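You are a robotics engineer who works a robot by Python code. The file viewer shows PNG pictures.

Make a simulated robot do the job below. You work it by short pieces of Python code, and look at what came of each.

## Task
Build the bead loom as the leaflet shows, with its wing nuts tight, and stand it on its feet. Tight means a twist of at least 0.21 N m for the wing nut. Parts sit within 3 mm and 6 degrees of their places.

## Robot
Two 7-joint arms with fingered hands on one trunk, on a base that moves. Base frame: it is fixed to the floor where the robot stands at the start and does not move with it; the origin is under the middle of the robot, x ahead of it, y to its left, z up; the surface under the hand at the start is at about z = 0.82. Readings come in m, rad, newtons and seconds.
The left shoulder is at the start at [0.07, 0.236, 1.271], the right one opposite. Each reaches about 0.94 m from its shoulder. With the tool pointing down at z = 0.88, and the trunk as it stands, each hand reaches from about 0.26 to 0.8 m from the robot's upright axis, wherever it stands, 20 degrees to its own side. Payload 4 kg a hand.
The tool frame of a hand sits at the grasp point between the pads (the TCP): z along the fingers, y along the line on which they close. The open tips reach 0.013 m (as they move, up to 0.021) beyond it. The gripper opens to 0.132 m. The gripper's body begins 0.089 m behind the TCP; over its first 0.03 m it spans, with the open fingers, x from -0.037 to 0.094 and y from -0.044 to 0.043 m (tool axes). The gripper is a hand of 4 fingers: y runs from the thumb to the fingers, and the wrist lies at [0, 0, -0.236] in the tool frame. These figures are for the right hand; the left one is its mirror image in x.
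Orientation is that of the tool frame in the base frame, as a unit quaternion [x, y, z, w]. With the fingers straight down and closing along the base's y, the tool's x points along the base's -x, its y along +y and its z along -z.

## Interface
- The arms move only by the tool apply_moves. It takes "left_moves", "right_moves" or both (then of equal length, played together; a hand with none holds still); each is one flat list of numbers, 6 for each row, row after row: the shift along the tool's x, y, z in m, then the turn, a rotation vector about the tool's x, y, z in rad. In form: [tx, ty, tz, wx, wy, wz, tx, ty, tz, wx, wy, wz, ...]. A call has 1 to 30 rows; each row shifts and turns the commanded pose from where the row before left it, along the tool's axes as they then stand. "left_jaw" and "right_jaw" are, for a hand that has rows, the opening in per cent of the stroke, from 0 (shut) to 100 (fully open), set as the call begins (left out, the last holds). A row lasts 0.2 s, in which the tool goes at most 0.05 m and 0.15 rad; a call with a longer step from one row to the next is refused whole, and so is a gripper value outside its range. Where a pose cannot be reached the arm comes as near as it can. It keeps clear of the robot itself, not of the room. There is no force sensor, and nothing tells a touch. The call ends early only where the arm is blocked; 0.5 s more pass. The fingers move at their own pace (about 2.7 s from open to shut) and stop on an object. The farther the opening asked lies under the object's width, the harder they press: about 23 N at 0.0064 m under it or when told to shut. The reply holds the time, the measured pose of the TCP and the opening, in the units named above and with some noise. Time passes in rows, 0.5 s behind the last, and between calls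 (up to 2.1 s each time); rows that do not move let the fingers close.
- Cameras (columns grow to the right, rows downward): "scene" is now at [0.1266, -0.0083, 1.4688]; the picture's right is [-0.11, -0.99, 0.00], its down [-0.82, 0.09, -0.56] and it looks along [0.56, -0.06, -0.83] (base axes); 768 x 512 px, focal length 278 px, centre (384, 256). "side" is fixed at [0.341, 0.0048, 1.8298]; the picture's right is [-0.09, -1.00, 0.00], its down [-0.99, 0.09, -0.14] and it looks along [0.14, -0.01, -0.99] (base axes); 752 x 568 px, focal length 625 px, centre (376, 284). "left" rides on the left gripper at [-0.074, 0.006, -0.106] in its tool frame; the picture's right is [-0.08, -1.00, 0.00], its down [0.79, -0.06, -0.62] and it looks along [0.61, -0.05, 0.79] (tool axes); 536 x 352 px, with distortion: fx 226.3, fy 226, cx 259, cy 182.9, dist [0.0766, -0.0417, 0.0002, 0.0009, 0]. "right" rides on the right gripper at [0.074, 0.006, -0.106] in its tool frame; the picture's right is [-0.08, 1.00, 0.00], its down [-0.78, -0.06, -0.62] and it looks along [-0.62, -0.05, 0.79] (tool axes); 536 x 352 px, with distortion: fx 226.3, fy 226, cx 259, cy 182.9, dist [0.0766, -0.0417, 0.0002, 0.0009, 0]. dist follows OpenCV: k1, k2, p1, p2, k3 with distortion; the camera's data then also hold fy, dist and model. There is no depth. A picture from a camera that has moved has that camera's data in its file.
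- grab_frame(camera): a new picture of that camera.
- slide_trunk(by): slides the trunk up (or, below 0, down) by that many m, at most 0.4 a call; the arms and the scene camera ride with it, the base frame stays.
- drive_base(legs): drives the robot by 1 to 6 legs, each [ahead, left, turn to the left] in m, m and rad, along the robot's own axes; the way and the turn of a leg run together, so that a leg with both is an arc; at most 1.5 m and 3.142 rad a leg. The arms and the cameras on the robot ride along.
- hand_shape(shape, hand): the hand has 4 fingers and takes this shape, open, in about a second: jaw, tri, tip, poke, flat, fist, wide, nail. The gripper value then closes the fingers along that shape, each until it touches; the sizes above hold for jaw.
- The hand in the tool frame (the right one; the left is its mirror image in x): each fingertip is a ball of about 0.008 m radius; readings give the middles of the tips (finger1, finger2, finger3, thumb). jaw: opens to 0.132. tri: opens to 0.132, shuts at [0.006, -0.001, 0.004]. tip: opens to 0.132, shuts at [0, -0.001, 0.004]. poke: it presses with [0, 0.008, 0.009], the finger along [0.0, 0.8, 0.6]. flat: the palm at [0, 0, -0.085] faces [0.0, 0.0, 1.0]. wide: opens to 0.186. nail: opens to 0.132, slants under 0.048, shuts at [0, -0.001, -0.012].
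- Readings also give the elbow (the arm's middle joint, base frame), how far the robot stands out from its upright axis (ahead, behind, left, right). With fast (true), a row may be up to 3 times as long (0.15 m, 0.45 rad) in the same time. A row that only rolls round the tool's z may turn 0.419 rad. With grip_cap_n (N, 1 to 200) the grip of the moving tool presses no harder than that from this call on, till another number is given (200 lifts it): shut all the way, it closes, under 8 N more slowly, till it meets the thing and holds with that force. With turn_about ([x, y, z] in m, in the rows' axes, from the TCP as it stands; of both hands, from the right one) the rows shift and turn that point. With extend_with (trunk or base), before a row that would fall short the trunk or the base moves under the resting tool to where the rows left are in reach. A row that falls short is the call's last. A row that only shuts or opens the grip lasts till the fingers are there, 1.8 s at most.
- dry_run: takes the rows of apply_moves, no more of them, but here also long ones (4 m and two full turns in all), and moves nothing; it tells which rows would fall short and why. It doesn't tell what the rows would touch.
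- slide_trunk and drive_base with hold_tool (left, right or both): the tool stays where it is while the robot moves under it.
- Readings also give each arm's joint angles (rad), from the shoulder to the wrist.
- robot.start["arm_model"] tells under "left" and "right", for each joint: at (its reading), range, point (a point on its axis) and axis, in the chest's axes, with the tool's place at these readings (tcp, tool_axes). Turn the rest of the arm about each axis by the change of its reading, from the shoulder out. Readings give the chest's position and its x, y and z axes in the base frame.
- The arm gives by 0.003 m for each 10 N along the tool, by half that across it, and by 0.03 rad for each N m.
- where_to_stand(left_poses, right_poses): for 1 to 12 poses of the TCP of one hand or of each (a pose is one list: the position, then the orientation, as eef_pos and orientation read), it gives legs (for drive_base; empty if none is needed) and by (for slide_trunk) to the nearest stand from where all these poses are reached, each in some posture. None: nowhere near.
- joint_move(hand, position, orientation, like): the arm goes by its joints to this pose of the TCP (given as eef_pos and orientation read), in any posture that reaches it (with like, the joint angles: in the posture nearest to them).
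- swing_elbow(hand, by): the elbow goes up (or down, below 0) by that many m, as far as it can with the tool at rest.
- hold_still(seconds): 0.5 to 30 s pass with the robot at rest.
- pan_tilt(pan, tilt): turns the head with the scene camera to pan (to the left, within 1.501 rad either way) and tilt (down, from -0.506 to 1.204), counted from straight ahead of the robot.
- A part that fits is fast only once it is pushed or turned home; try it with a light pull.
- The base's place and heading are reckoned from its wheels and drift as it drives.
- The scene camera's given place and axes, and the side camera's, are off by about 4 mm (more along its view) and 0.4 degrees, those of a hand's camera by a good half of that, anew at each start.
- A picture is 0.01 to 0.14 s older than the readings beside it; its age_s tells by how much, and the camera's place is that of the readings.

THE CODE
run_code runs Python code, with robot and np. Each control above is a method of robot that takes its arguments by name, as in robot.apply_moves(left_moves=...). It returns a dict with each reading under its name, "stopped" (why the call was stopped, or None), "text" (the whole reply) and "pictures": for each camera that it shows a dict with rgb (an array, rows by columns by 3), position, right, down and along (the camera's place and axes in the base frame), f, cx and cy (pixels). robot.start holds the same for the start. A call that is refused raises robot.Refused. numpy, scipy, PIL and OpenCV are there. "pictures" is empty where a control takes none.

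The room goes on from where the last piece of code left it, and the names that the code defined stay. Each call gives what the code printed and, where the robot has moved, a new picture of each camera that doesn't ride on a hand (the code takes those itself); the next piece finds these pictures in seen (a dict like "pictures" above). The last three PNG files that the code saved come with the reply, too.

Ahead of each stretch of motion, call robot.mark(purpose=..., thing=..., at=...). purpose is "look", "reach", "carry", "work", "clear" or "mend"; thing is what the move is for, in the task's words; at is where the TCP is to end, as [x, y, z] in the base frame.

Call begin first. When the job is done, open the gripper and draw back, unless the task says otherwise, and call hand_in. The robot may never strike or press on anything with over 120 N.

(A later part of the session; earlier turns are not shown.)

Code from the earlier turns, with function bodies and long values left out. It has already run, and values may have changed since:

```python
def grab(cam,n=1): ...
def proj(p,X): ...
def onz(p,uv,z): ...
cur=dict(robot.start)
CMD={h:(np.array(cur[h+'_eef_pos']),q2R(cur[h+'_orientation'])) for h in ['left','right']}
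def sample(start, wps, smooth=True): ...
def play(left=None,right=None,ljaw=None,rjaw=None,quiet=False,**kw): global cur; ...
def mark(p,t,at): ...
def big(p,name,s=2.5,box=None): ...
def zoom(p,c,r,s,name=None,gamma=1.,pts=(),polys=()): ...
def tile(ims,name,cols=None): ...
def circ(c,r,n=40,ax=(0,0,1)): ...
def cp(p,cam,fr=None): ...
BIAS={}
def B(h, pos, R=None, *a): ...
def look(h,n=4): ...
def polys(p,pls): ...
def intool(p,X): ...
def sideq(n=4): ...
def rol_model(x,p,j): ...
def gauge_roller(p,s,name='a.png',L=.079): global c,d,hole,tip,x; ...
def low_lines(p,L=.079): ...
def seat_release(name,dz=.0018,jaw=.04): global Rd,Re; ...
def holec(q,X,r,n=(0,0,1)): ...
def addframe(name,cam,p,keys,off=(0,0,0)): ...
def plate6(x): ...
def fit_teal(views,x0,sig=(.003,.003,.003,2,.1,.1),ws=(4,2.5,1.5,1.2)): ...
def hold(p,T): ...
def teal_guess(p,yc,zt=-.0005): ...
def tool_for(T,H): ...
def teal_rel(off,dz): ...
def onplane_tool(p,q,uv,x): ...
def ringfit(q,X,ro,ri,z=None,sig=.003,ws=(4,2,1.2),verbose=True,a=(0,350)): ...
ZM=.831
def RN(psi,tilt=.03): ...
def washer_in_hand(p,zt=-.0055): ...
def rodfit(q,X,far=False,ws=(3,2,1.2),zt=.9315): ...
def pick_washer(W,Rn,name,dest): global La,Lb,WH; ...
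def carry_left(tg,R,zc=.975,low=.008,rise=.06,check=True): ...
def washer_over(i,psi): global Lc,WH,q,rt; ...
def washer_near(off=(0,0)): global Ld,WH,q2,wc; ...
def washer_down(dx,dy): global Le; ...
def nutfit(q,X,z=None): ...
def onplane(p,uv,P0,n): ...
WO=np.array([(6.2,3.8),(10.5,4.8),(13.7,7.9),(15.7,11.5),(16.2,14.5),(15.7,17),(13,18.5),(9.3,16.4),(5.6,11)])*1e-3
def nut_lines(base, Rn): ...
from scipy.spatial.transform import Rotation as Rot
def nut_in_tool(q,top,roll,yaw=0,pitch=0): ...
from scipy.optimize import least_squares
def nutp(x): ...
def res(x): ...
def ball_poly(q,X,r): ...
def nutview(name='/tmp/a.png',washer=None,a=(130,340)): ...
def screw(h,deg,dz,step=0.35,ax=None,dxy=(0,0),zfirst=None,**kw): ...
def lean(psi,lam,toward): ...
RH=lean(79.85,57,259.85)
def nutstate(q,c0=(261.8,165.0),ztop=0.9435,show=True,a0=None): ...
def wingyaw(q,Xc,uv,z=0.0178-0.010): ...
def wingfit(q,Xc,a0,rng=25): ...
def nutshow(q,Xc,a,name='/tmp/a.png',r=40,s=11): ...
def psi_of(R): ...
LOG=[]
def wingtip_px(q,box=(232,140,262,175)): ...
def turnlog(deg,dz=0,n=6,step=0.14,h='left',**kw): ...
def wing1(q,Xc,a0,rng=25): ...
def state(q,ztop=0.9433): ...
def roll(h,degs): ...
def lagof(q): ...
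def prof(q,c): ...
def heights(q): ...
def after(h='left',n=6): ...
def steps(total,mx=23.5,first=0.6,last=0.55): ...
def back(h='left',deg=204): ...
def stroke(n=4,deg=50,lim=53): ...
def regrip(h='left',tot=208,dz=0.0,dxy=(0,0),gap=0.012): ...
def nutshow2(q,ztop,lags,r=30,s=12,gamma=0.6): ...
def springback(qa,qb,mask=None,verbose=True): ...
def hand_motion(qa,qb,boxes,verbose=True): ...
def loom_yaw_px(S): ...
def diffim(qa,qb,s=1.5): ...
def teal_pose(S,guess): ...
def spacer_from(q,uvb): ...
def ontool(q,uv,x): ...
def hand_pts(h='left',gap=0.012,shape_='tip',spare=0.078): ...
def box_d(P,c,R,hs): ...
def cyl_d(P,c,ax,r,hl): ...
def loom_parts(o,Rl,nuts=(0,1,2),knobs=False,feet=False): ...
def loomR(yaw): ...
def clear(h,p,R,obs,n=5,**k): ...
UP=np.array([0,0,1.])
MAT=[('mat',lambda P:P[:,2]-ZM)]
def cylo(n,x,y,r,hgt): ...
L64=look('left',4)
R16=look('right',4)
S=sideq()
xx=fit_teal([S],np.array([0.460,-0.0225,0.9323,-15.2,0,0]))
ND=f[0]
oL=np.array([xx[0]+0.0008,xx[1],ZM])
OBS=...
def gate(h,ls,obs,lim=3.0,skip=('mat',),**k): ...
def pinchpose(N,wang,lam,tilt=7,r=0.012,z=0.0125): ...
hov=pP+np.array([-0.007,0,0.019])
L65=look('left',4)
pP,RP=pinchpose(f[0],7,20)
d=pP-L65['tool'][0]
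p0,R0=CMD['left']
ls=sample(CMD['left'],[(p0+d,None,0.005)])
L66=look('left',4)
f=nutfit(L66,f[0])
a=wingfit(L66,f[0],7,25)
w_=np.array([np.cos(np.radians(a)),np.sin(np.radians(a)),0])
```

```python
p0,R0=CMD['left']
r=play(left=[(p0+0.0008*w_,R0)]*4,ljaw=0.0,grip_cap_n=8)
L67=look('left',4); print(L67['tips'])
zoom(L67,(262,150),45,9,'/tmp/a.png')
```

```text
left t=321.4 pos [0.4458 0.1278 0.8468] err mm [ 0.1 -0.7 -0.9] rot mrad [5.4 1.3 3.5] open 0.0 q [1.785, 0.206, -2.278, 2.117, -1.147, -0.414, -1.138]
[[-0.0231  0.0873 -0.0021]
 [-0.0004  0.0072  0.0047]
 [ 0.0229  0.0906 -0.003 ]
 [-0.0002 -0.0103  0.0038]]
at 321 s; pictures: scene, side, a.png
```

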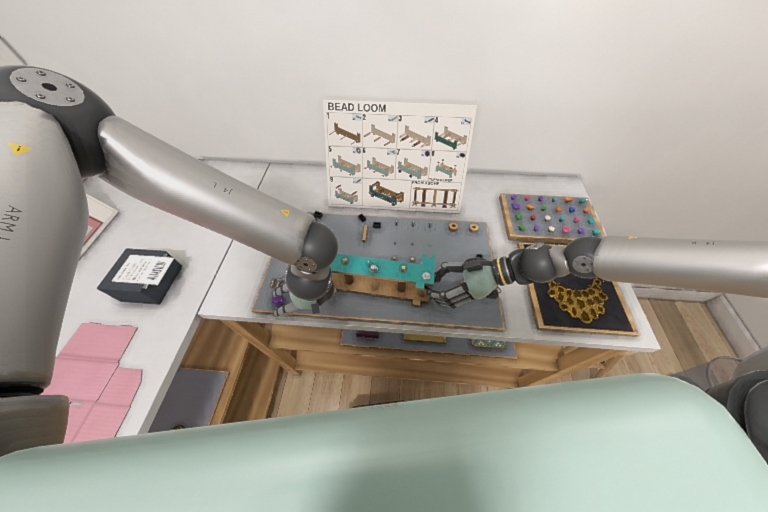

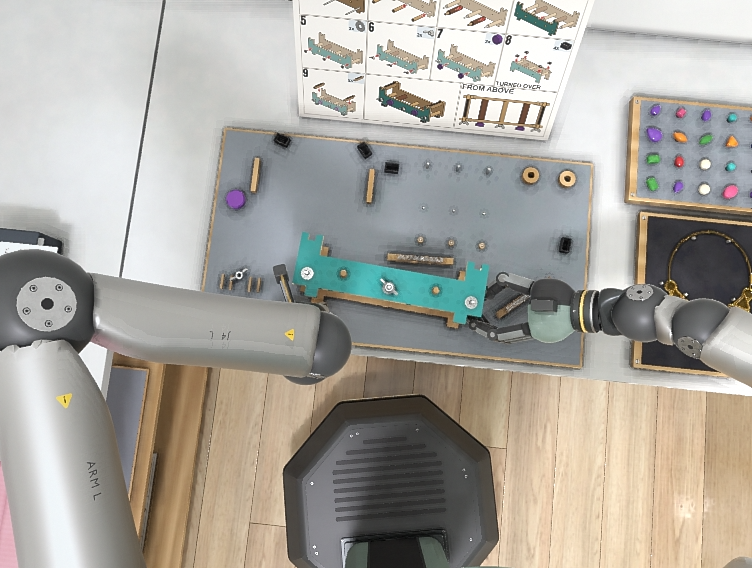

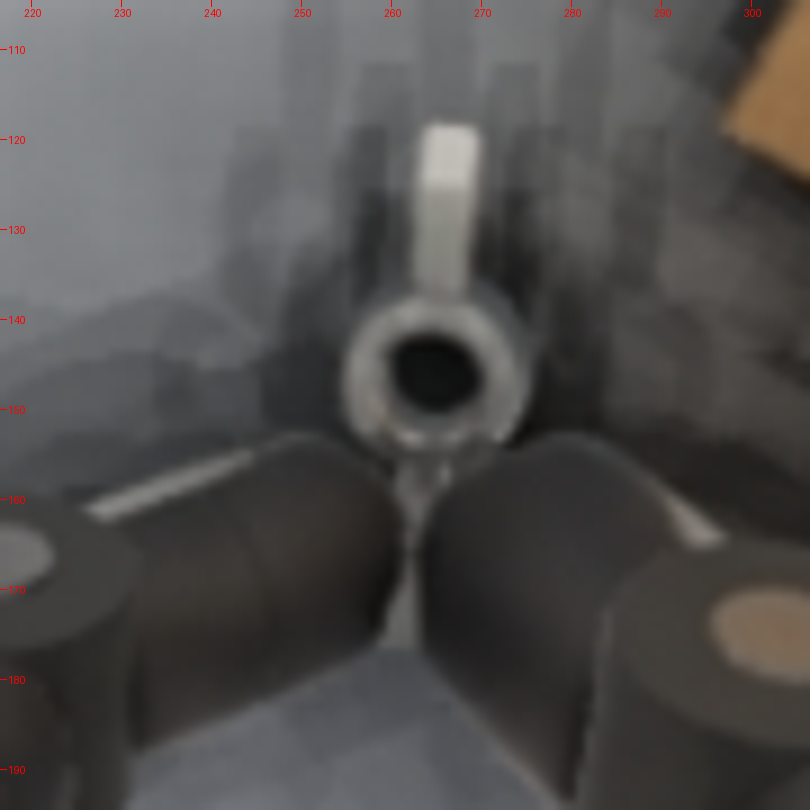

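```python
f=nutfit(L67,f[0]); NIN=intool(L67,f[0]); NR=L67['tool'][1].T@Rot.from_euler('z',7,degrees=True).as_matrix(); print(NIN)
p0,R0=CMD['left']
ls=sample(CMD['left'],[(p0+[-0.002,0,0.010],None,0.005),(p0+[-0.020,0.004,0.045],None,0.015)])
gate('left',ls,OBS,lim=3.0,gap=0.002,spare=0.08)
Rl=loomR(xx[3]); SP=oL+0.122*Rl[:,0]; SP[2]=0.880; print(SP)
tgR=SP-0.0015*Rl[:,0]-RH@np.array([0,-0.001,0.004])
pr,Rr=CMD['right']; tR=B('right',tgR,RH)[0]; n=len(ls); w=np.clip((np.arange(1,n+1)-2)/(n-2),0,1)
rs=[(pr+(tR-pr)*s,Rr) for s in w]
mark('carry','wing nut',[0.479,0.094,0.951])
r=play(left=ls,right=rs,rjaw=0.038)
L68=look('left',4); print(L68['tips']); R17=look('right',4)
tile([zoom(L68,(262,150),45,8),zoom(R17,(260,160),90,4,gamma=0.7,polys=polys(R17,[circ([SP[0],SP[1],z],0.008) for z in (0.841,0.9215)]))],'/tmp/a.png',2)
```

```text
efit [0.4586 0.1296 0.0054 0.0033] sd [0.07 0.06 0.07 0.06] rms px 0.22
[-0.0097 -0.0021  0.0105]
rows 7 worst (np.float64(10.1), 'teal tab', [-33.0, -40.0, -93.0])
[ 0.4275 -0.1385  0.88  ]
left t=323.2 pos [0.4256 0.1317 0.8921] err mm [-0.1 -0.8 -0.6] rot mrad [3.3 3.2 3.3] open 0.0 q [1.881, 0.23, -2.217, 2.253, -1.218, -0.349, -1.038]
right t=323.2 pos [ 0.4287 -0.1395  0.8836] err mm [1.4 0.7 1.6] rot mrad [-1.6  0.5 -1.2] open 0.0365 q [1.408, 1.23, -2.114, 2.047, -0.192, 0.309, -0.693]
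[[-0.0231  0.0873 -0.0021]
 [-0.0004  0.0072  0.0047]
 [ 0.0228  0.0875 -0.0023]
 [-0.0002 -0.0103  0.0038]]
at 323 s; pictures: scene, side, a.png
```

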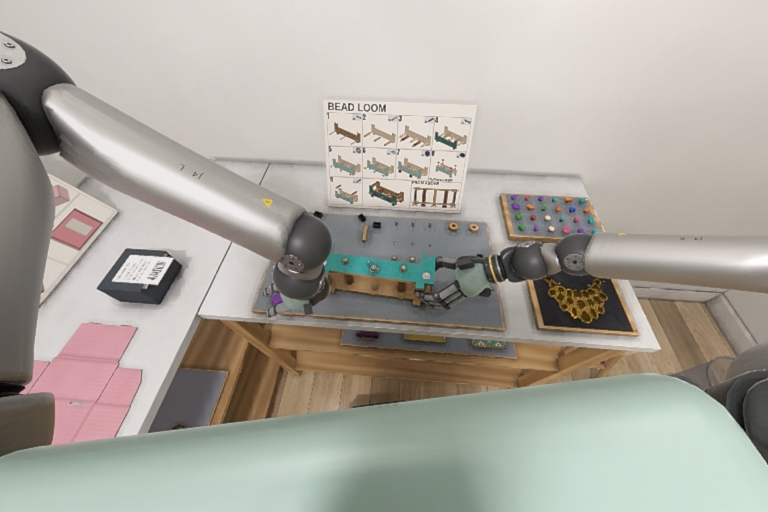

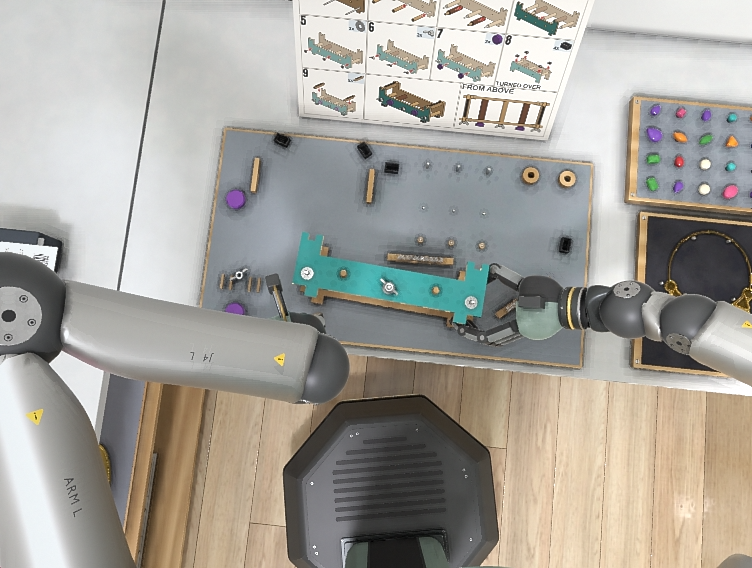

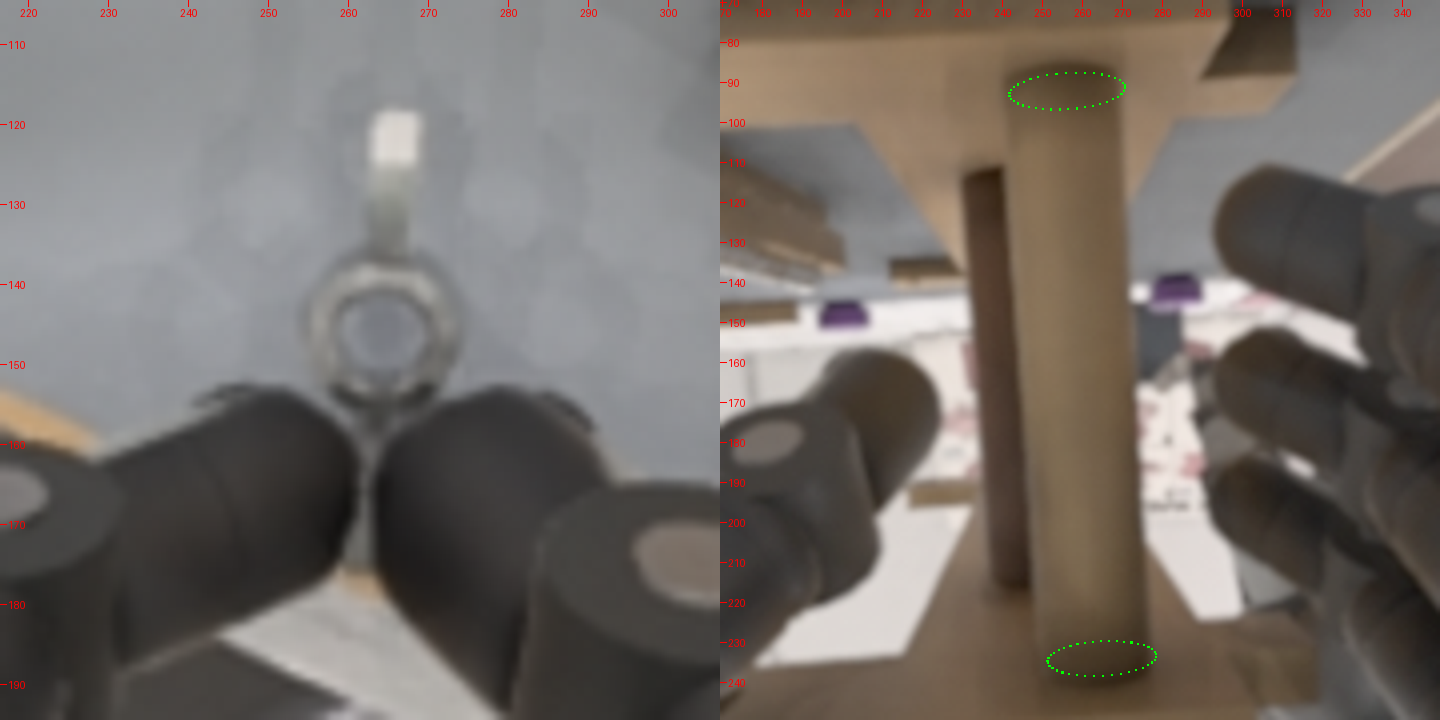

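```python
RL=oL-0.122*Rl[:,0]; print(RL)
p0,R0=CMD['left']; pt,Rt=L68['tool']
def nut_to(Ntop,Rt): return np.array(Ntop)-Rt@(NIN+[0,0.0019,0])
tg=nut_to([RL[0],RL[1],0.943+0.010+0.012],Rt)
ls=sample(CMD['left'],[(np.array([0.418,0.134,0.945]),None,0.025),(np.array([0.435,0.122,0.982]),None,0.022),B('left',tg,Rt,0.018)])
gate('left',ls,OBS,lim=5.0,gap=0.002,spare=0.08)
print(min(min(f_((p+R@(NIN+[0,0,0.004]))[None])[0] for n_,f_ in OBS)-0.0165 for p,R in ls))
r=play(left=ls,right=[CMD['right']]*len(ls),rjaw=0.0)
L69=look('left',4); print(L69['tips']); R18=look('right',4); print(R18['tips'])
tile([zoom(L69,(264,140),36,10),zoom(R18,(260,160),90,4,gamma=0.7)],'/tmp/a.png',2)
```

```text
[0.4918 0.0969 0.831 ]
rows 9 worst (np.float64(18.8), 'rod0', [0.0, 7.0, 5.0])
0.0016397470523356814
left t=326.2 pos [0.4787 0.0931 0.9691] err mm [-0.  -0.4 -2.5] rot mrad [1.4 1.6 0.6] open 0.0 q [2.026, 0.218, -2.082, 2.115, -1.251, -0.094, -1.171]
right t=326.2 pos [ 0.4285 -0.1394  0.8847] err mm [1.2 0.8 2.7] rot mrad [-1.8 -2.2  3.8] open 0.003 q [1.408, 1.23, -2.115, 2.046, -0.19, 0.309, -0.698]
[[-0.0237  0.0789  0.0029]
 [ 0.0002  0.0026  0.0043]
 [ 0.0234  0.0772  0.005 ]
 [-0.0004 -0.0055  0.0015]]
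[[ 0.0225 -0.0011  0.0014]
 [ 0.0002  0.0082  0.0052]
 [-0.0229  0.0077  0.0057]
 [ 0.0006 -0.0024 -0.0005]]
at 326 s; pictures: scene, side, a.png
```

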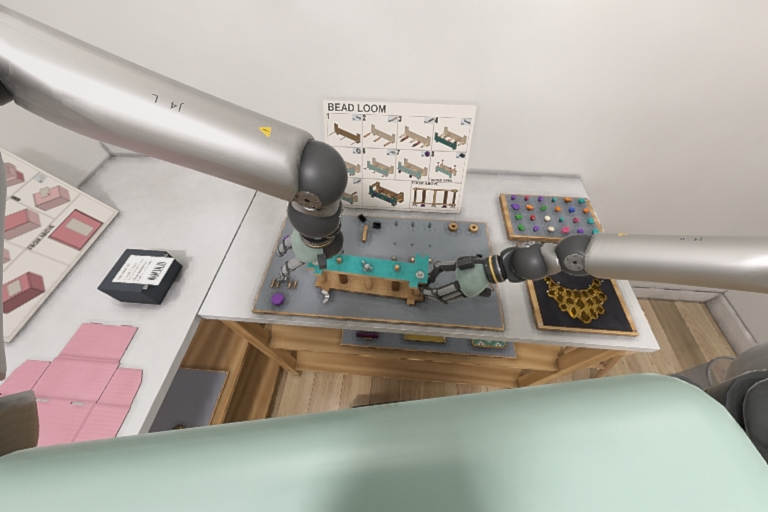

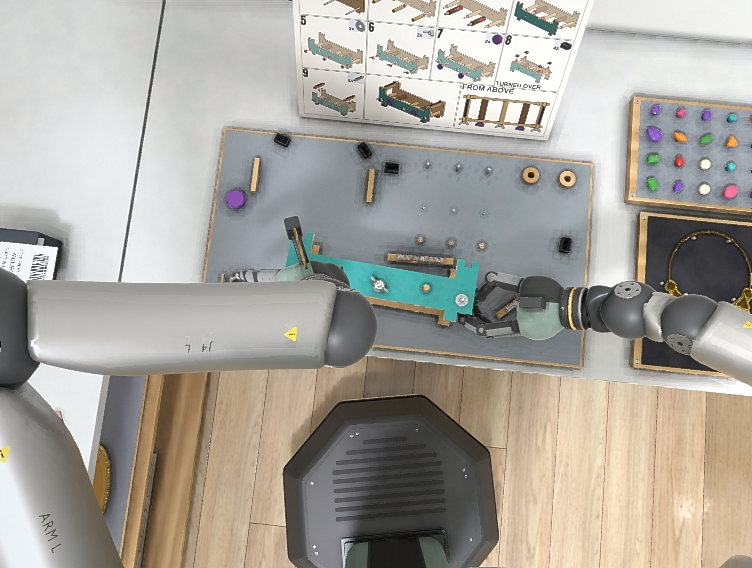

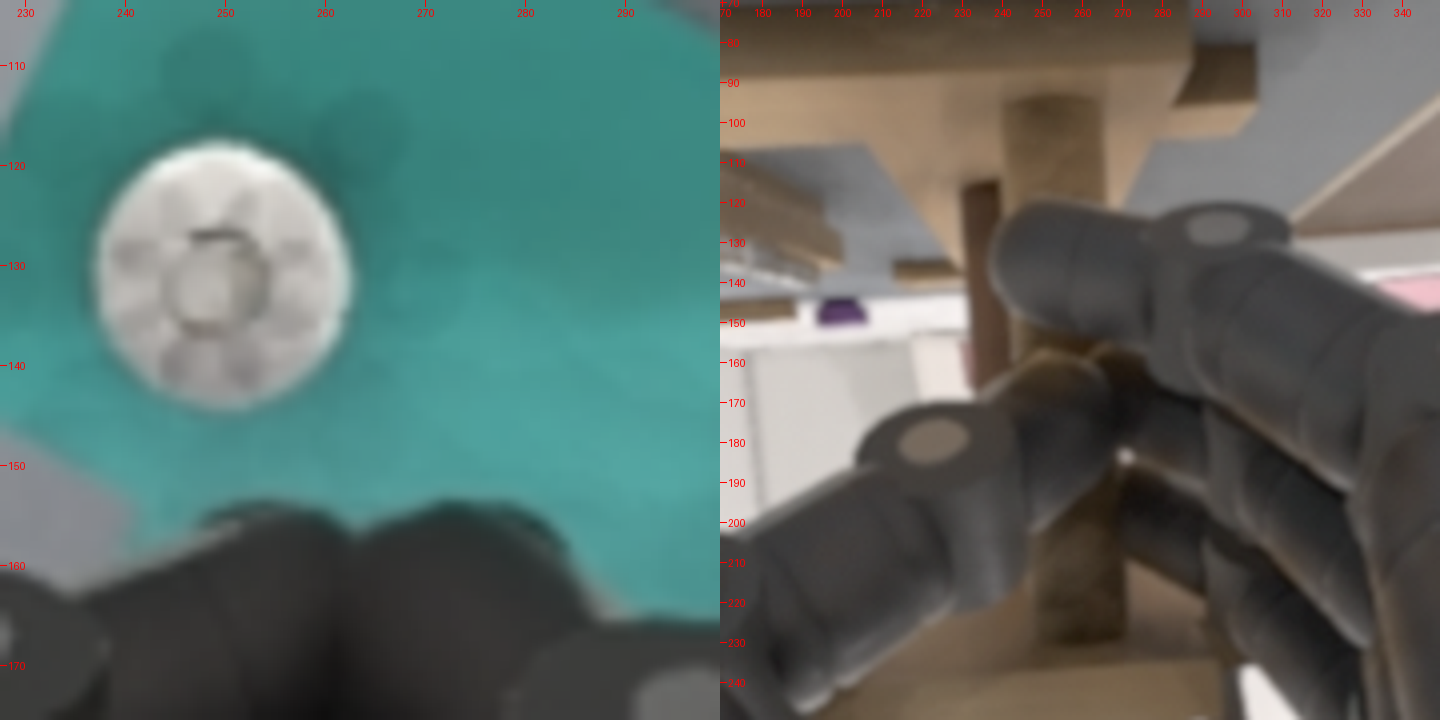

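```python
S=sideq(); Sc=cp(grab('scene',8),'scene')
big(L69,'/tmp/b.png',2)
c=onz(Sc,(326,297),0.838); print(c)
tile([zoom(Sc,(326,295),20,18),zoom(L69,proj(L69,c),40,9)],'/tmp/a.png',2)
print(LOG[-1][0]['text'])
```

```text
[0.4458 0.1014 0.838 ]
t: 326.2
left_eef_pos: [0.4787, 0.0931, 0.9691]
left_orientation: [-0.073, 0.98, 0.073, 0.168]
left_opening: 0.0
left_shape: tip
left_fingertips: [[-0.0237, 0.0789, 0.0029], [0.0002, 0.0026, 0.0043], [0.0234, 0.0772, 0.005], [-0.0004, -0.0055, 0.0015]]
left_joint angles: [2.026, 0.218, -2.082, 2.115, -1.251, -0.094, -1.171]
left_elbow: [0.3878, 0.2841, 1.4076]
right_eef_pos: [0.4285, -0.1394, 0.8847]
right_orientation: [-0.566, 0.672, 0.305, 0.367]
right_opening: 0.003
right_shape: jaw
right_fingertips: [[0.0225, -0.0011, 0.0014], [0.0002, 0.0082, 0.0052], [-0.0229, 0.0077, 0.0057], [0.0006, -0.0024, -0.0005]]
right_joint angles: [1.408, 1.23, -2.115, 2.046, -0.19, 0.309, -0.698]
right_elbow: [0.2088, -0.5552, 1.233]
left joints allow a turn about the tool's z of: [1.92, -4.189]
right joints allow a turn about the tool's z of: [3.665, -2.269]
trunk travel left (down, up): [-0.75, 0.19]
robot x, y, heading: [0.0014, 0.0018, 0.002]
stands out: [0.533, 0.288, 0.359, 0.634]
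chest position: [0.0029, -0.0025, 1.2694]
chest axes: [[1.0, 0.0, -0.0026], [0.0, 1.0, 0.0016], [0.0026, -0.0016, 1.0]]
head pan, tilt: [-0.112, 0.97]
at 326 s; pictures: b.png, a.png
```

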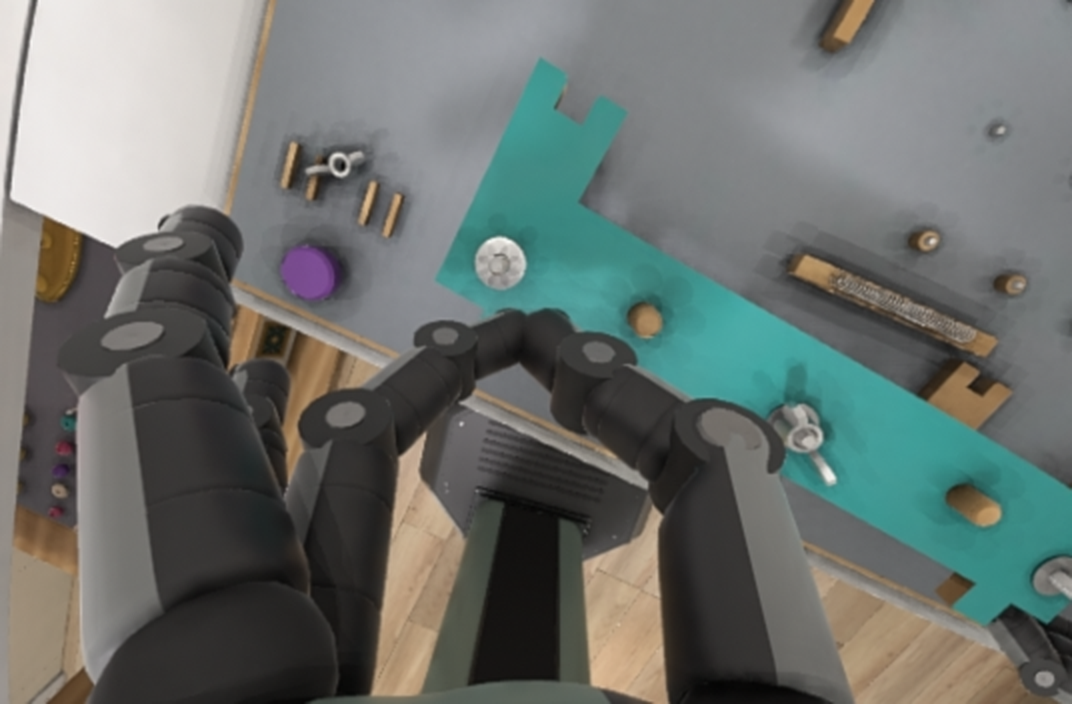

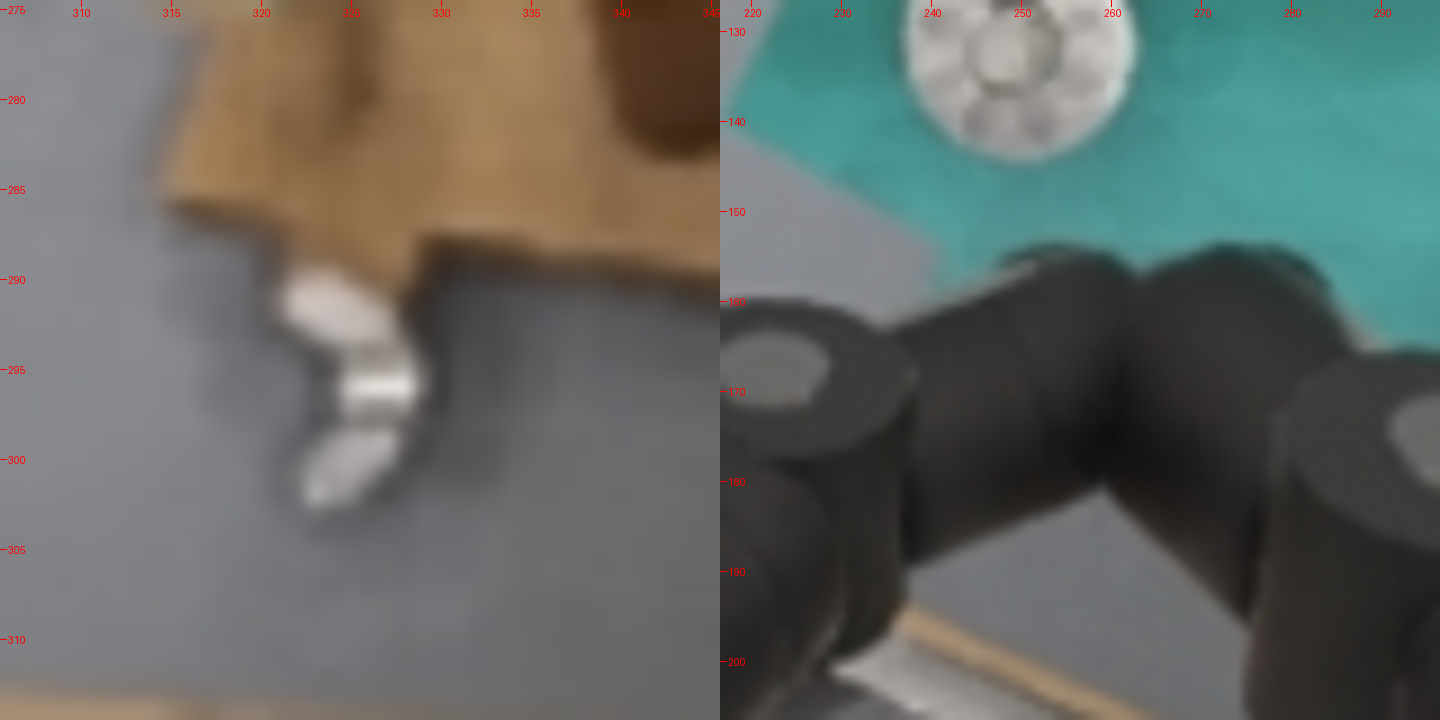

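```python
hub=onz(Sc,(326.6,296.0),0.8375); w1=onz(Sc,(322.2,291),0.836); w2=onz(Sc,(323.2,301.3),0.836)
print(hub,w1,w2,np.linalg.norm(w1-w2),np.degrees(np.arctan2(*(w1-w2)[[1,0]])))
xx=fit_teal([S,L69],np.array([0.463,-0.006,0.9323,-15.2,0,0]))
oL=np.array([xx[0]+0.0005,xx[1],ZM]); Rl=loomR(xx[3])
def bar_obs(n,a,b,hgt=0.022):
    a=np.array(a+(ZM+hgt/2,)); b=np.array(b+(ZM+hgt/2,)); d=(b-a)/np.linalg.norm(b-a)
    return (n,lambda P:box_d(P,(a+b)/2,np.c_[d,np.cross(UP,d),UP],np.array([np.linalg.norm(b-a)/2,0.005,hgt/2])))
FIX=MAT+[cylo('knob',0.452,0.224,0.0155,0.014),cylo('knob2',0.638,0.211,0.0155,0.014),bar_obs('bar1',(0.52,-0.03),(0.504,-0.133)),bar_obs('bar2',(0.412,-0.195),(0.46,-0.285))]
NCo=[cylo('nutC',0.512,0.2145,0.0165,0.0185)]
OBS=loom_parts(oL,Rl,nuts=(1,))+FIX+NCo
def leanR(psi,lam,toward,tilt=0):
    t=np.array([np.cos(np.radians(toward)),np.sin(np.radians(toward)),0])
    return Rot.from_rotvec(np.cross(UP,t)*np.radians(lam)).as_matrix()@RN(psi,np.radians(tilt))
for psi in (-10,0):
  for lam in (15,25):
    R=leanR(psi,lam,180+psi)
    for dy in (0,-0.017):
        p=np.array([hub[0],hub[1]+dy,ZM+0.019])-R@np.array([0,0.027,0.0047])
        print(psi,lam,dy,clear('left',p,R,OBS,3,gap=0.038,spare=0.103))
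```

```text
[0.4487 0.1    0.8375] [0.4649 0.1116 0.836 ] [0.4356 0.1087 0.836 ] 0.029481550095098775 5.716323085036644
efit [  0.4632  -0.0085   0.9302 -14.9053  -0.0038   0.0022] sd [ 0.03  0.04  0.09 18.64  4.61  1.34] rms px 0.38
-10 15 0 [(np.float64(-0.9), 'teal tab', [-23.0, 45.0, -75.0]), (np.float64(5.8), 'wood tab', [0.0, 27.0, 5.0]), (np.float64(10.8), 'teal', [-23.0, 66.0, -58.0])]
-10 15 -0.017 [(np.float64(-7.1), 'teal tab', [-23.0, 59.0, -64.0]), (np.float64(6.6), 'teal', [-23.0, 66.0, -58.0]), (np.float64(9.8), 'wood', [0.0, -29.0, 4.0])]
-10 25 0 [(np.float64(5.8), 'wood tab', [0.0, 27.0, 5.0]), (np.float64(10.9), 'mat', [0.0, 27.0, 5.0]), (np.float64(12.3), 'teal tab', [-23.0, 52.0, -69.0])]
-10 25 -0.017 [(np.float64(4.7), 'teal tab', [-23.0, 66.0, -58.0]), (np.float64(9.9), 'wood', [0.0, -29.0, 4.0]), (np.float64(10.9), 'mat', [0.0, 27.0, 5.0])]
0 15 0 [(np.float64(2.2), 'teal tab', [-23.0, 45.0, -75.0]), (np.float64(5.6), 'wood', [0.0, -29.0, 4.0]), (np.float64(5.7), 'wood tab', [0.0, 27.0, 5.0])]
0 15 -0.017 [(np.float64(-2.1), 'teal tab', [-23.0, 45.0, -75.0]), (np.float64(2.9), 'wood', [0.0, -29.0, 4.0]), (np.float64(6.1), 'nut1', [-33.0, -40.0, -93.0])]
0 25 0 [(np.float64(5.7), 'wood', [0.0, -29.0, 4.0]), (np.float64(5.7), 'wood tab', [0.0, 27.0, 5.0]), (np.float64(10.9), 'mat', [0.0, 27.0, 5.0])]
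0 25 -0.017 [(np.float64(2.9), 'wood', [0.0, -29.0, 4.0]), (np.float64(10.6), 'teal tab', [-23.0, 59.0, -64.0]), (np.float64(10.9), 'mat', [0.0, 27.0, 5.0])]
at 326 s; pictures: none, as the robot has not moved
```

```python
RT=leanR(0,20,180,7)
TH=np.array([0,-0.024,0.0035])
def thumb_at(X): return np.array(X)-RT@TH
for dy in (0,-0.018):
    print(clear('left',thumb_at([hub[0],hub[1]+dy,ZM+0.020]),RT,OBS,4,gap=0.028,spare=0.103))
hov=thumb_at([hub[0]-0.008,hub[1],ZM+0.042])
p0,R0=CMD['left']
ls=sample(CMD['left'],[(np.array([0.428,0.128,0.966]),RT,0.025,0.1),(np.array([0.416,0.130,0.915]),RT,0.025),B('left',hov,RT,0.016)])
gate('left',ls,OBS,lim=6.0,gap=0.028,spare=0.103)
mark('mend','wing nut',thumb_at([hub[0],hub[1],ZM+0.02]))
r=play(left=ls,right=[CMD['right']]*len(ls),ljaw=0.028,rjaw=0.05)
L70=look('left',6); print(L70['tips'])
big(L70,'/tmp/b.png',2)
zoom(L70,proj(L70,hub),40,11,'/tmp/a.png',gamma=0.8)
```

```text
[(np.float64(5.7), 'wood tab', [0.0, -24.0, 3.0]), (np.float64(11.2), 'mat', [0.0, -24.0, 3.0]), (np.float64(17.7), 'wood', [0.0, -24.0, 3.0]), (np.float64(21.7), 'teal tab', [-33.0, -13.0, -93.0])]
[(np.float64(11.2), 'mat', [0.0, -24.0, 3.0]), (np.float64(12.1), 'wood tab', [0.0, -24.0, 3.0]), (np.float64(13.5), 'wood', [0.0, -24.0, 3.0]), (np.float64(19.9), 'teal', [-33.0, -40.0, -93.0])]
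rows 10 worst (np.float64(21.8), 'pin', [0.0, -24.0, 3.0])
left t=328.7 pos [0.4374 0.1234 0.8787] err mm [-0.4  0.8 -0.4] rot mrad [6.3 3.2 3.7] open 0.0277 q [1.847, 0.239, -2.239, 2.21, -1.161, -0.408, -1.215]
right t=328.7 pos [ 0.4262 -0.1411  0.8836] err mm [-1.1 -0.9  1.6] rot mrad [-0.4  0.3  2. ] open 0.0505 q [1.407, 1.229, -2.115, 2.044, -0.188, 0.309, -0.696]
[[-0.0226  0.0979 -0.0082]
 [-0.0001  0.0223  0.0042]
 [ 0.0224  0.1022 -0.0122]
 [-0.0001 -0.0244  0.0045]]
at 329 s; pictures: scene, side, b.png, a.png
```

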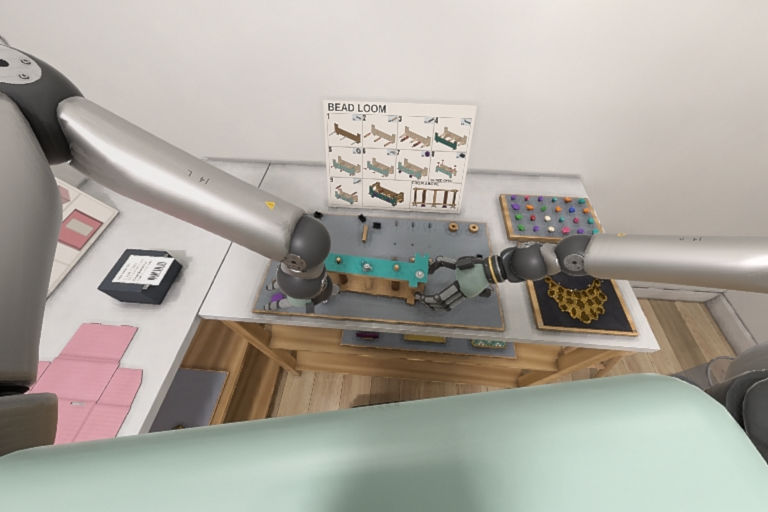

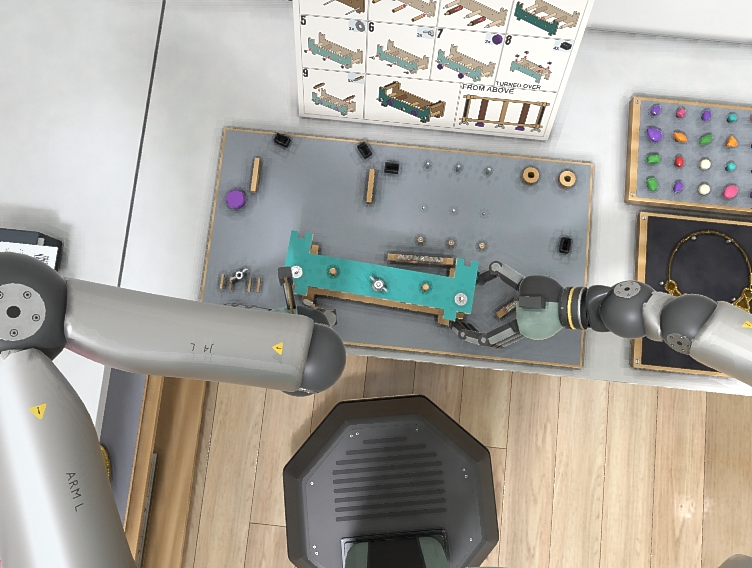

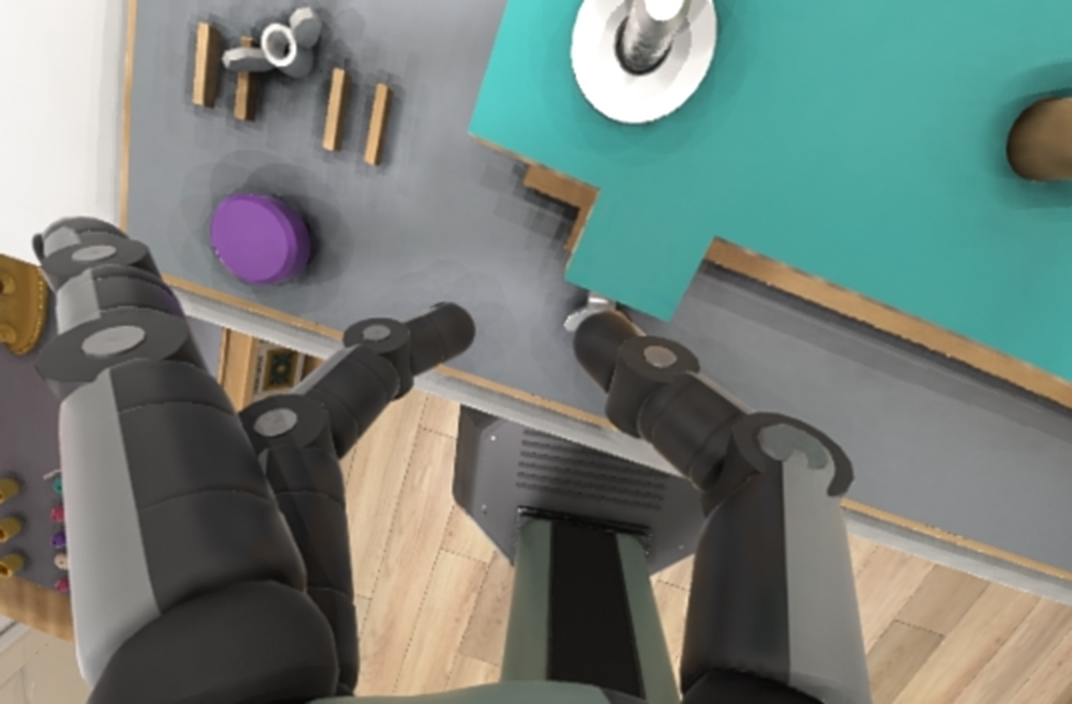

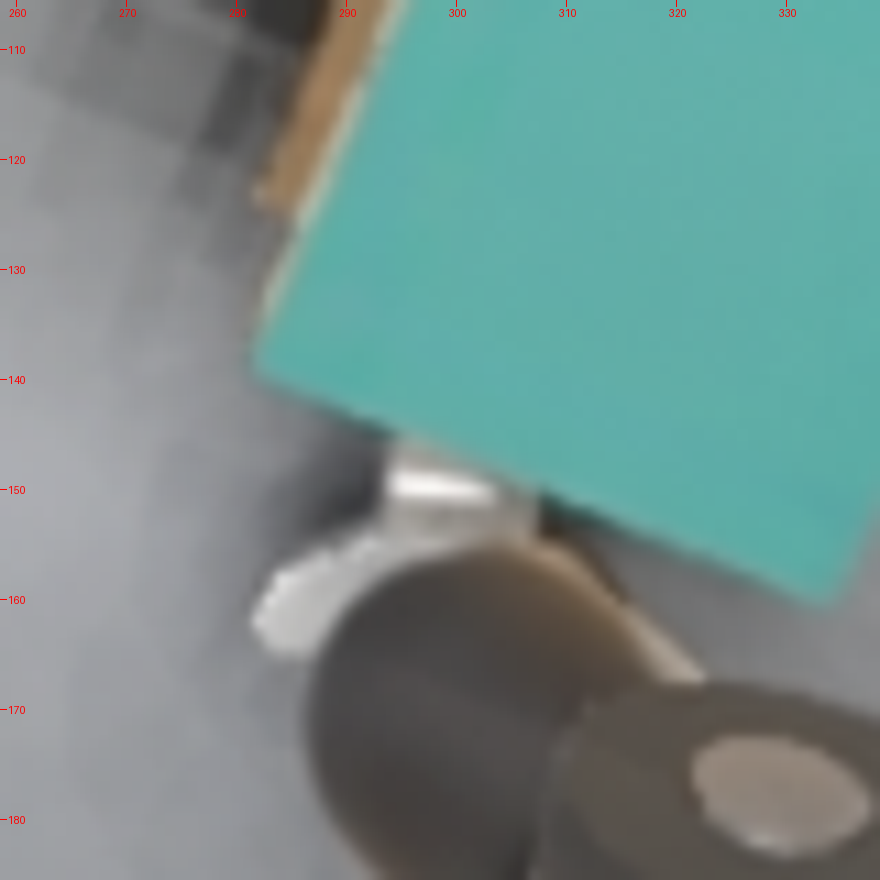

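```python
def lying(x):
    # x: base centre x,y (mm), axis heading deg, roll deg
    a=np.radians(x[2]); pitch=np.radians(5.7)
    up=np.array([np.cos(a)*np.cos(pitch),np.sin(a)*np.cos(pitch),-np.sin(pitch)])
    w=np.cross(up,UP); w/=np.linalg.norm(w); w=Rot.from_rotvec(up*np.radians(x[3])).apply(w)
    return np.array([x[0]*1e-3,x[1]*1e-3,ZM+0.00647]),np.c_[w,np.cross(up,w),up]
def resl(x):
    b,Rn=lying(x); out=[]
    def dens(P): return np.concatenate([np.linspace(P[i],P[i+1],12) for i in range(len(P)-1)])
    sgn=-1 if Rn[0,0]>0 else 1
    t=0.00125*np.sign(Rn[2,1])
    W=np.array([proj(L70,b+Rn@np.array([sgn*r,t,z])) for r,z in dens(WO)])
    for p in [(281.5,161.5),(284,157),(291,154),(285,165)]: out.append(np.min(np.linalg.norm(W-p,axis=1)))
    for r,z,pp in ((0.0055,0.010,[(293.7,149.5),(293.6,152.5)]),(0.0065,0,[(307.3,151.5),(307.2,153.5)])):
        C=np.array([b+Rn@np.array([r*np.cos(k),r*np.sin(k),z]) for k in np.linspace(0,2*np.pi,200)]); C=C[C[:,2]>b[2]]
        U=np.array([proj(L70,c) for c in C])
        for p in pp: out.append(np.min(np.linalg.norm(U-p,axis=1)))
    out+=[(x[2]-96)/6,x[3]/15]
    return np.array(out)
r_=least_squares(resl,[449,95,96,0],diff_step=1e-3); print(r_.x,r_.fun.round(1))
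bB,RnB=lying(r_.x)
pls=nut_lines(bB,RnB); dens=[np.concatenate([np.linspace(p[i],p[i+1],4) for i in range(len(p)-1)]) for p in pls]
zoom(L70,(297,150),28,15,'/tmp/a.png',gamma=0.8,polys=polys(L70,dens))
```

```text
[449.6277  93.5181  95.1613  -8.5295] [ 0.3  0.3  0.6  0.6  0.3  0.2  0.6  0.4 -0.1 -0.6]
at 329 s; pictures: a.png
```

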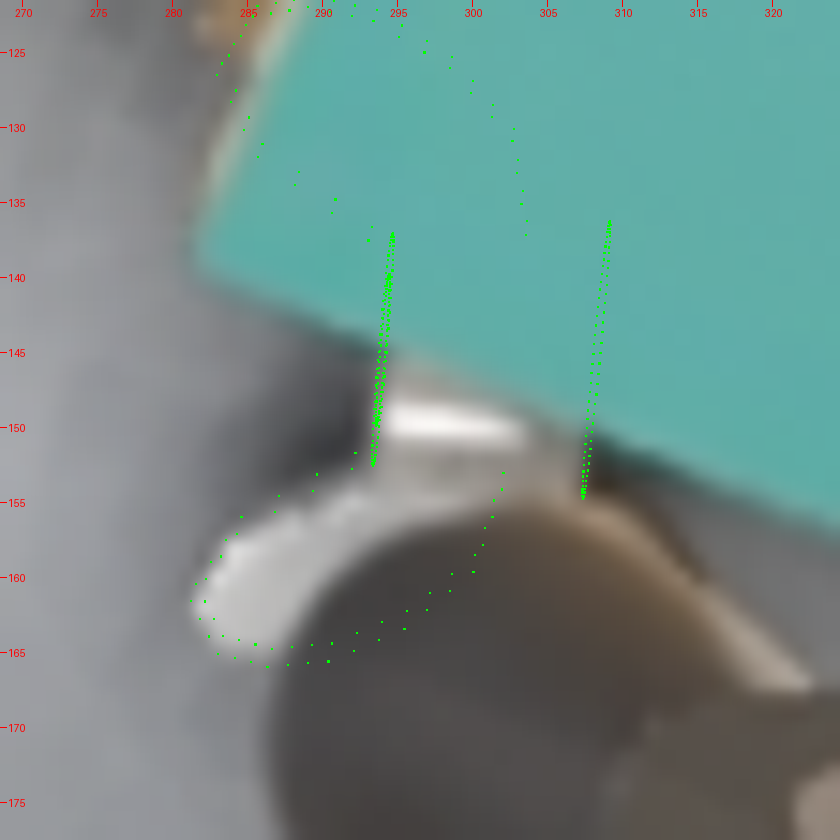

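```python
pt,Rt=L70['tool']; p0,R0=CMD['left']
thumb=pt+Rt@np.array([0,-0.025,0.004])
hd=np.array([np.cos(np.radians(95)),np.sin(np.radians(95)),0])
X0=np.array([0.4492,0.0935,ZM+0.0196])+0.0035*hd
d=X0-thumb; print(d)
a0=p0+d
ls=sample(CMD['left'],[(a0+[0,0,0.008],None,0.008),(a0,None,0.003)],smooth=False)
ls+=sample(ls[-1],[(a0-0.017*hd+[0,0,0.0005],None,0.0022)],smooth=False)
ls+=sample(ls[-1],[(a0-0.021*hd+[-0.003,0,0.016],None,0.006)],smooth=False)
gate('left',ls,OBS,lim=3.0,gap=0.028,spare=0.103)
mark('mend','wing nut',a0-0.017*hd)
r=play(left=ls)
L71=look('left',6); print(L71['tips'])
zoom(L71,(280,150),45,10,'/tmp/a.png',gamma=0.8)
```

```text
[ 0.0091 -0.0022 -0.0206]
rows 16 worst (np.float64(6.3), 'wood tab', [0.0, -24.0, 3.0])
left t=332.4 pos [0.4442 0.101  0.8727] err mm [-1.5  1.4 -1.8] rot mrad [6.3 3.2 3.7] open 0.0279 q [1.822, 0.185, -2.211, 2.147, -1.175, -0.384, -1.208]
[[-0.0232  0.1031 -0.0138]
 [-0.0001  0.0223  0.0042]
 [ 0.0224  0.1022 -0.0122]
 [-0.0001 -0.0244  0.0045]]
at 332 s; pictures: scene, side, a.png
```

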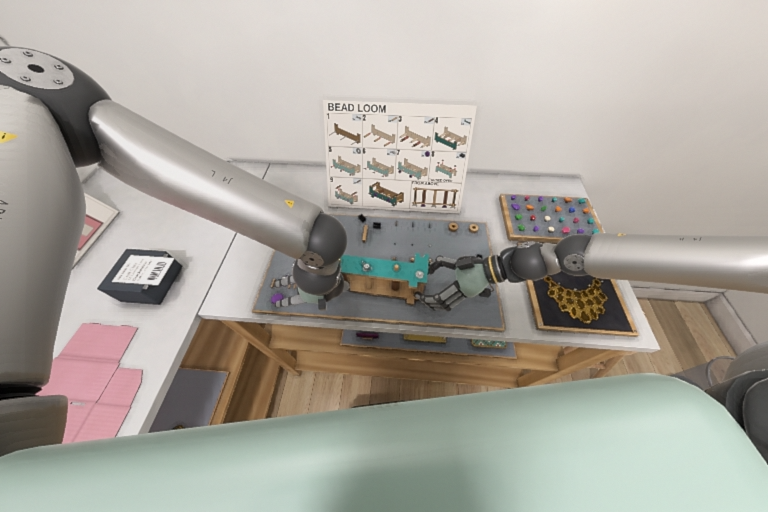

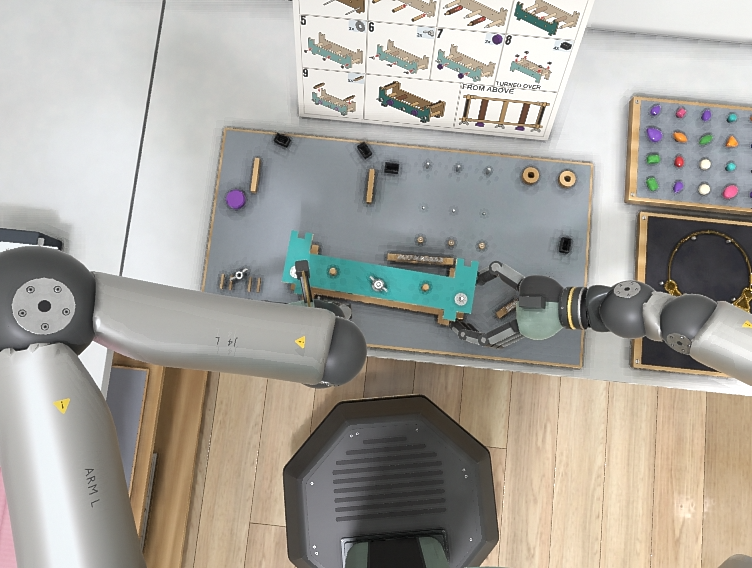

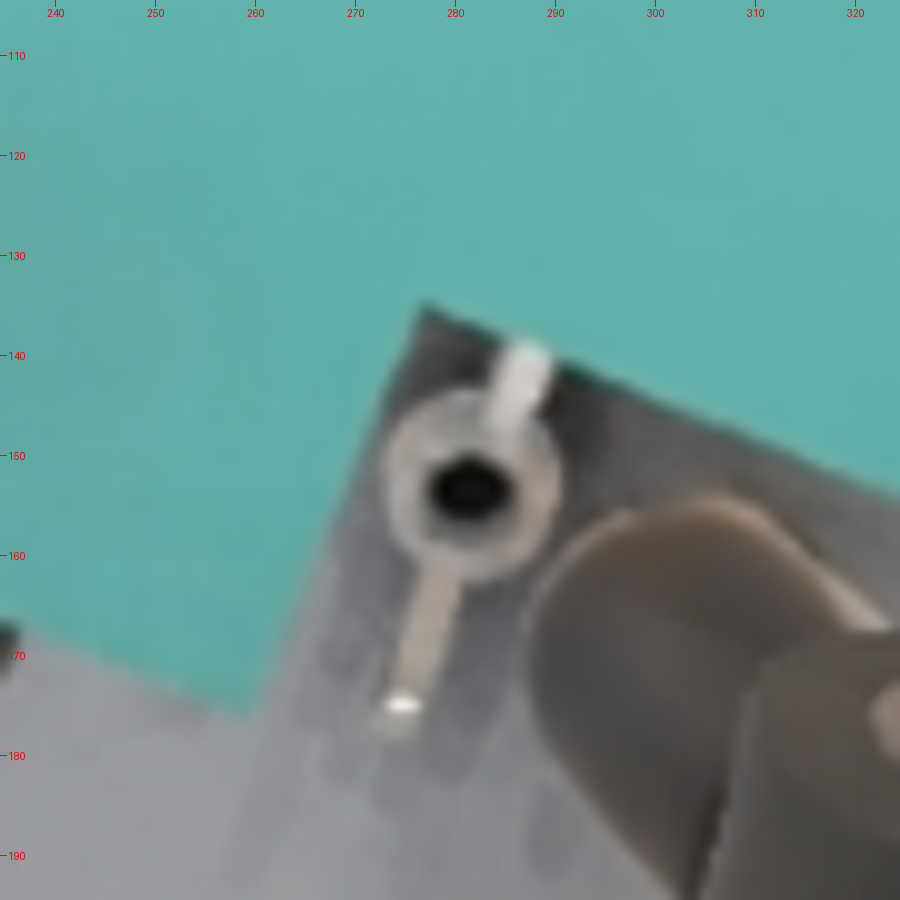

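```python
ND=onz(L71,(281.2,154.3),0.841); 
t1=onz(L71,(274.6,174.5),0.8495); t2=onz(L71,(286.8,140),0.848)
print(ND,t1,t2,np.degrees(np.arctan2(*(t2-t1)[[1,0]])),np.linalg.norm((t1-ND)[:2]))
a=np.degrees(np.arctan2(*(ND-t1)[[1,0]])); print(a)
pls=nut_lines(ND-[0,0,0.01],Rot.from_euler('z',a,degrees=True).as_matrix()); dens=[np.concatenate([np.linspace(p[i],p[i+1],3) for i in range(len(p)-1)]) for p in pls]
zoom(L71,(281,155),30,14,'/tmp/a.png',gamma=0.8,polys=polys(L71,dens))
for lam in (20,25,28):
    p,R=pinchpose(ND,a,lam,r=0.0115); print(lam,clear('left',p,R,OBS,4,gap=0.014,spare=0.1),clear('left',p,R,OBS,2,gap=0.002,spare=0.078))
```

```text
[0.45   0.0891 0.841 ] [0.4373 0.0917 0.8495] [0.461  0.0871 0.848 ] -10.923731521344507 0.012967555386877175
-11.51140557095252
20 [(np.float64(2.8), 'mat', [0.0, -17.0, 3.0]), (np.float64(11.4), 'wood tab', [0.0, 14.0, 5.0]), (np.float64(16.4), 'teal tab', [-23.0, 44.0, -75.0]), (np.float64(17.7), 'pin', [-75.0, -12.0, -93.0])] [(np.float64(3.7), 'mat', [0.0, -11.0, 3.0]), (np.float64(10.7), 'wood tab', [0.0, 7.0, 5.0])]
25 [(np.float64(2.8), 'mat', [0.0, -17.0, 3.0]), (np.float64(11.5), 'wood tab', [0.0, 14.0, 5.0]), (np.float64(18.0), 'knob', [23.0, 100.0, -10.0]), (np.float64(21.8), 'wood', [0.0, -17.0, 3.0])] [(np.float64(3.7), 'mat', [0.0, -11.0, 3.0]), (np.float64(10.7), 'wood tab', [0.0, 7.0, 5.0])]
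28 [(np.float64(2.9), 'mat', [0.0, -17.0, 3.0]), (np.float64(11.6), 'wood tab', [0.0, 14.0, 5.0]), (np.float64(17.6), 'knob', [23.0, 100.0, -10.0]), (np.float64(21.7), 'wood', [0.0, -17.0, 3.0])] [(np.float64(2.5), 'mat', [23.0, 78.0, 4.0]), (np.float64(10.7), 'wood tab', [0.0, 7.0, 5.0])]
at 332 s; pictures: a.png
```

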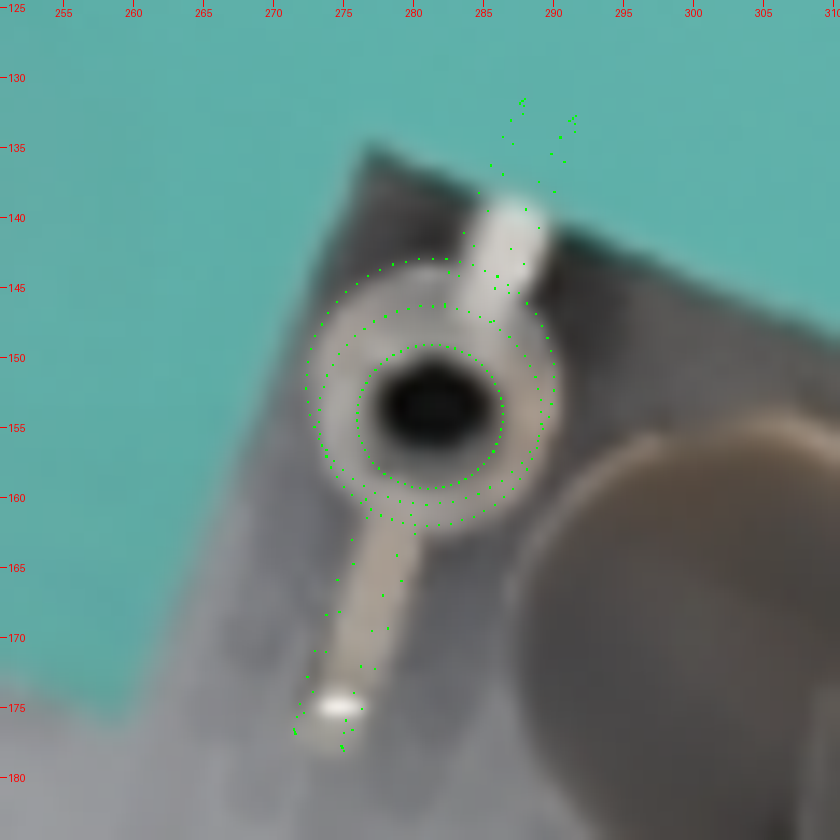

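```python
ND=ND+[-0.0003,0,0]
pP,RP=pinchpose(ND,a,20,r=0.0115)
pt,Rt=L71['tool']; p0,R0=CMD['left']
tgt=p0+(pP-pt); Rc=RP@Rt.T@R0
ls=sample(CMD['left'],[(tgt+[-0.005,0,0.018],Rc,0.008,0.08),(tgt,Rc,0.005)])
gate('left',ls,OBS,lim=4.0,gap=0.018,spare=0.103)
mark('mend','wing nut',pP)
r=play(left=ls,ljaw=0.016)
L72=look('left',4)
zoom(L72,(262,150),45,9,'/tmp/a.png',polys=polys(L72,nut_lines(ND-[0,0,0.01],Rot.from_euler('z',a,degrees=True).as_matrix()))); print(L72['tips'],L72['tool'][0]-pP)
```

```text
rows 8 worst (np.float64(11.2), 'wood tab', [0.0, 16.0, 5.0])
left t=334.4 pos [0.4379 0.0924 0.8486] err mm [-0.2  0.7 -0.5] rot mrad [0.8 6.3 3. ] open 0.0156 q [1.777, 0.204, -2.269, 2.152, -1.058, -0.497, -1.449]
[[-0.0236  0.1025 -0.0118]
 [-0.0009  0.0169  0.0054]
 [ 0.0232  0.1014 -0.0112]
 [ 0.0003 -0.0171  0.0039]] [0.0007 0.0003 0.0003]
at 334 s; pictures: scene, side, a.png
```

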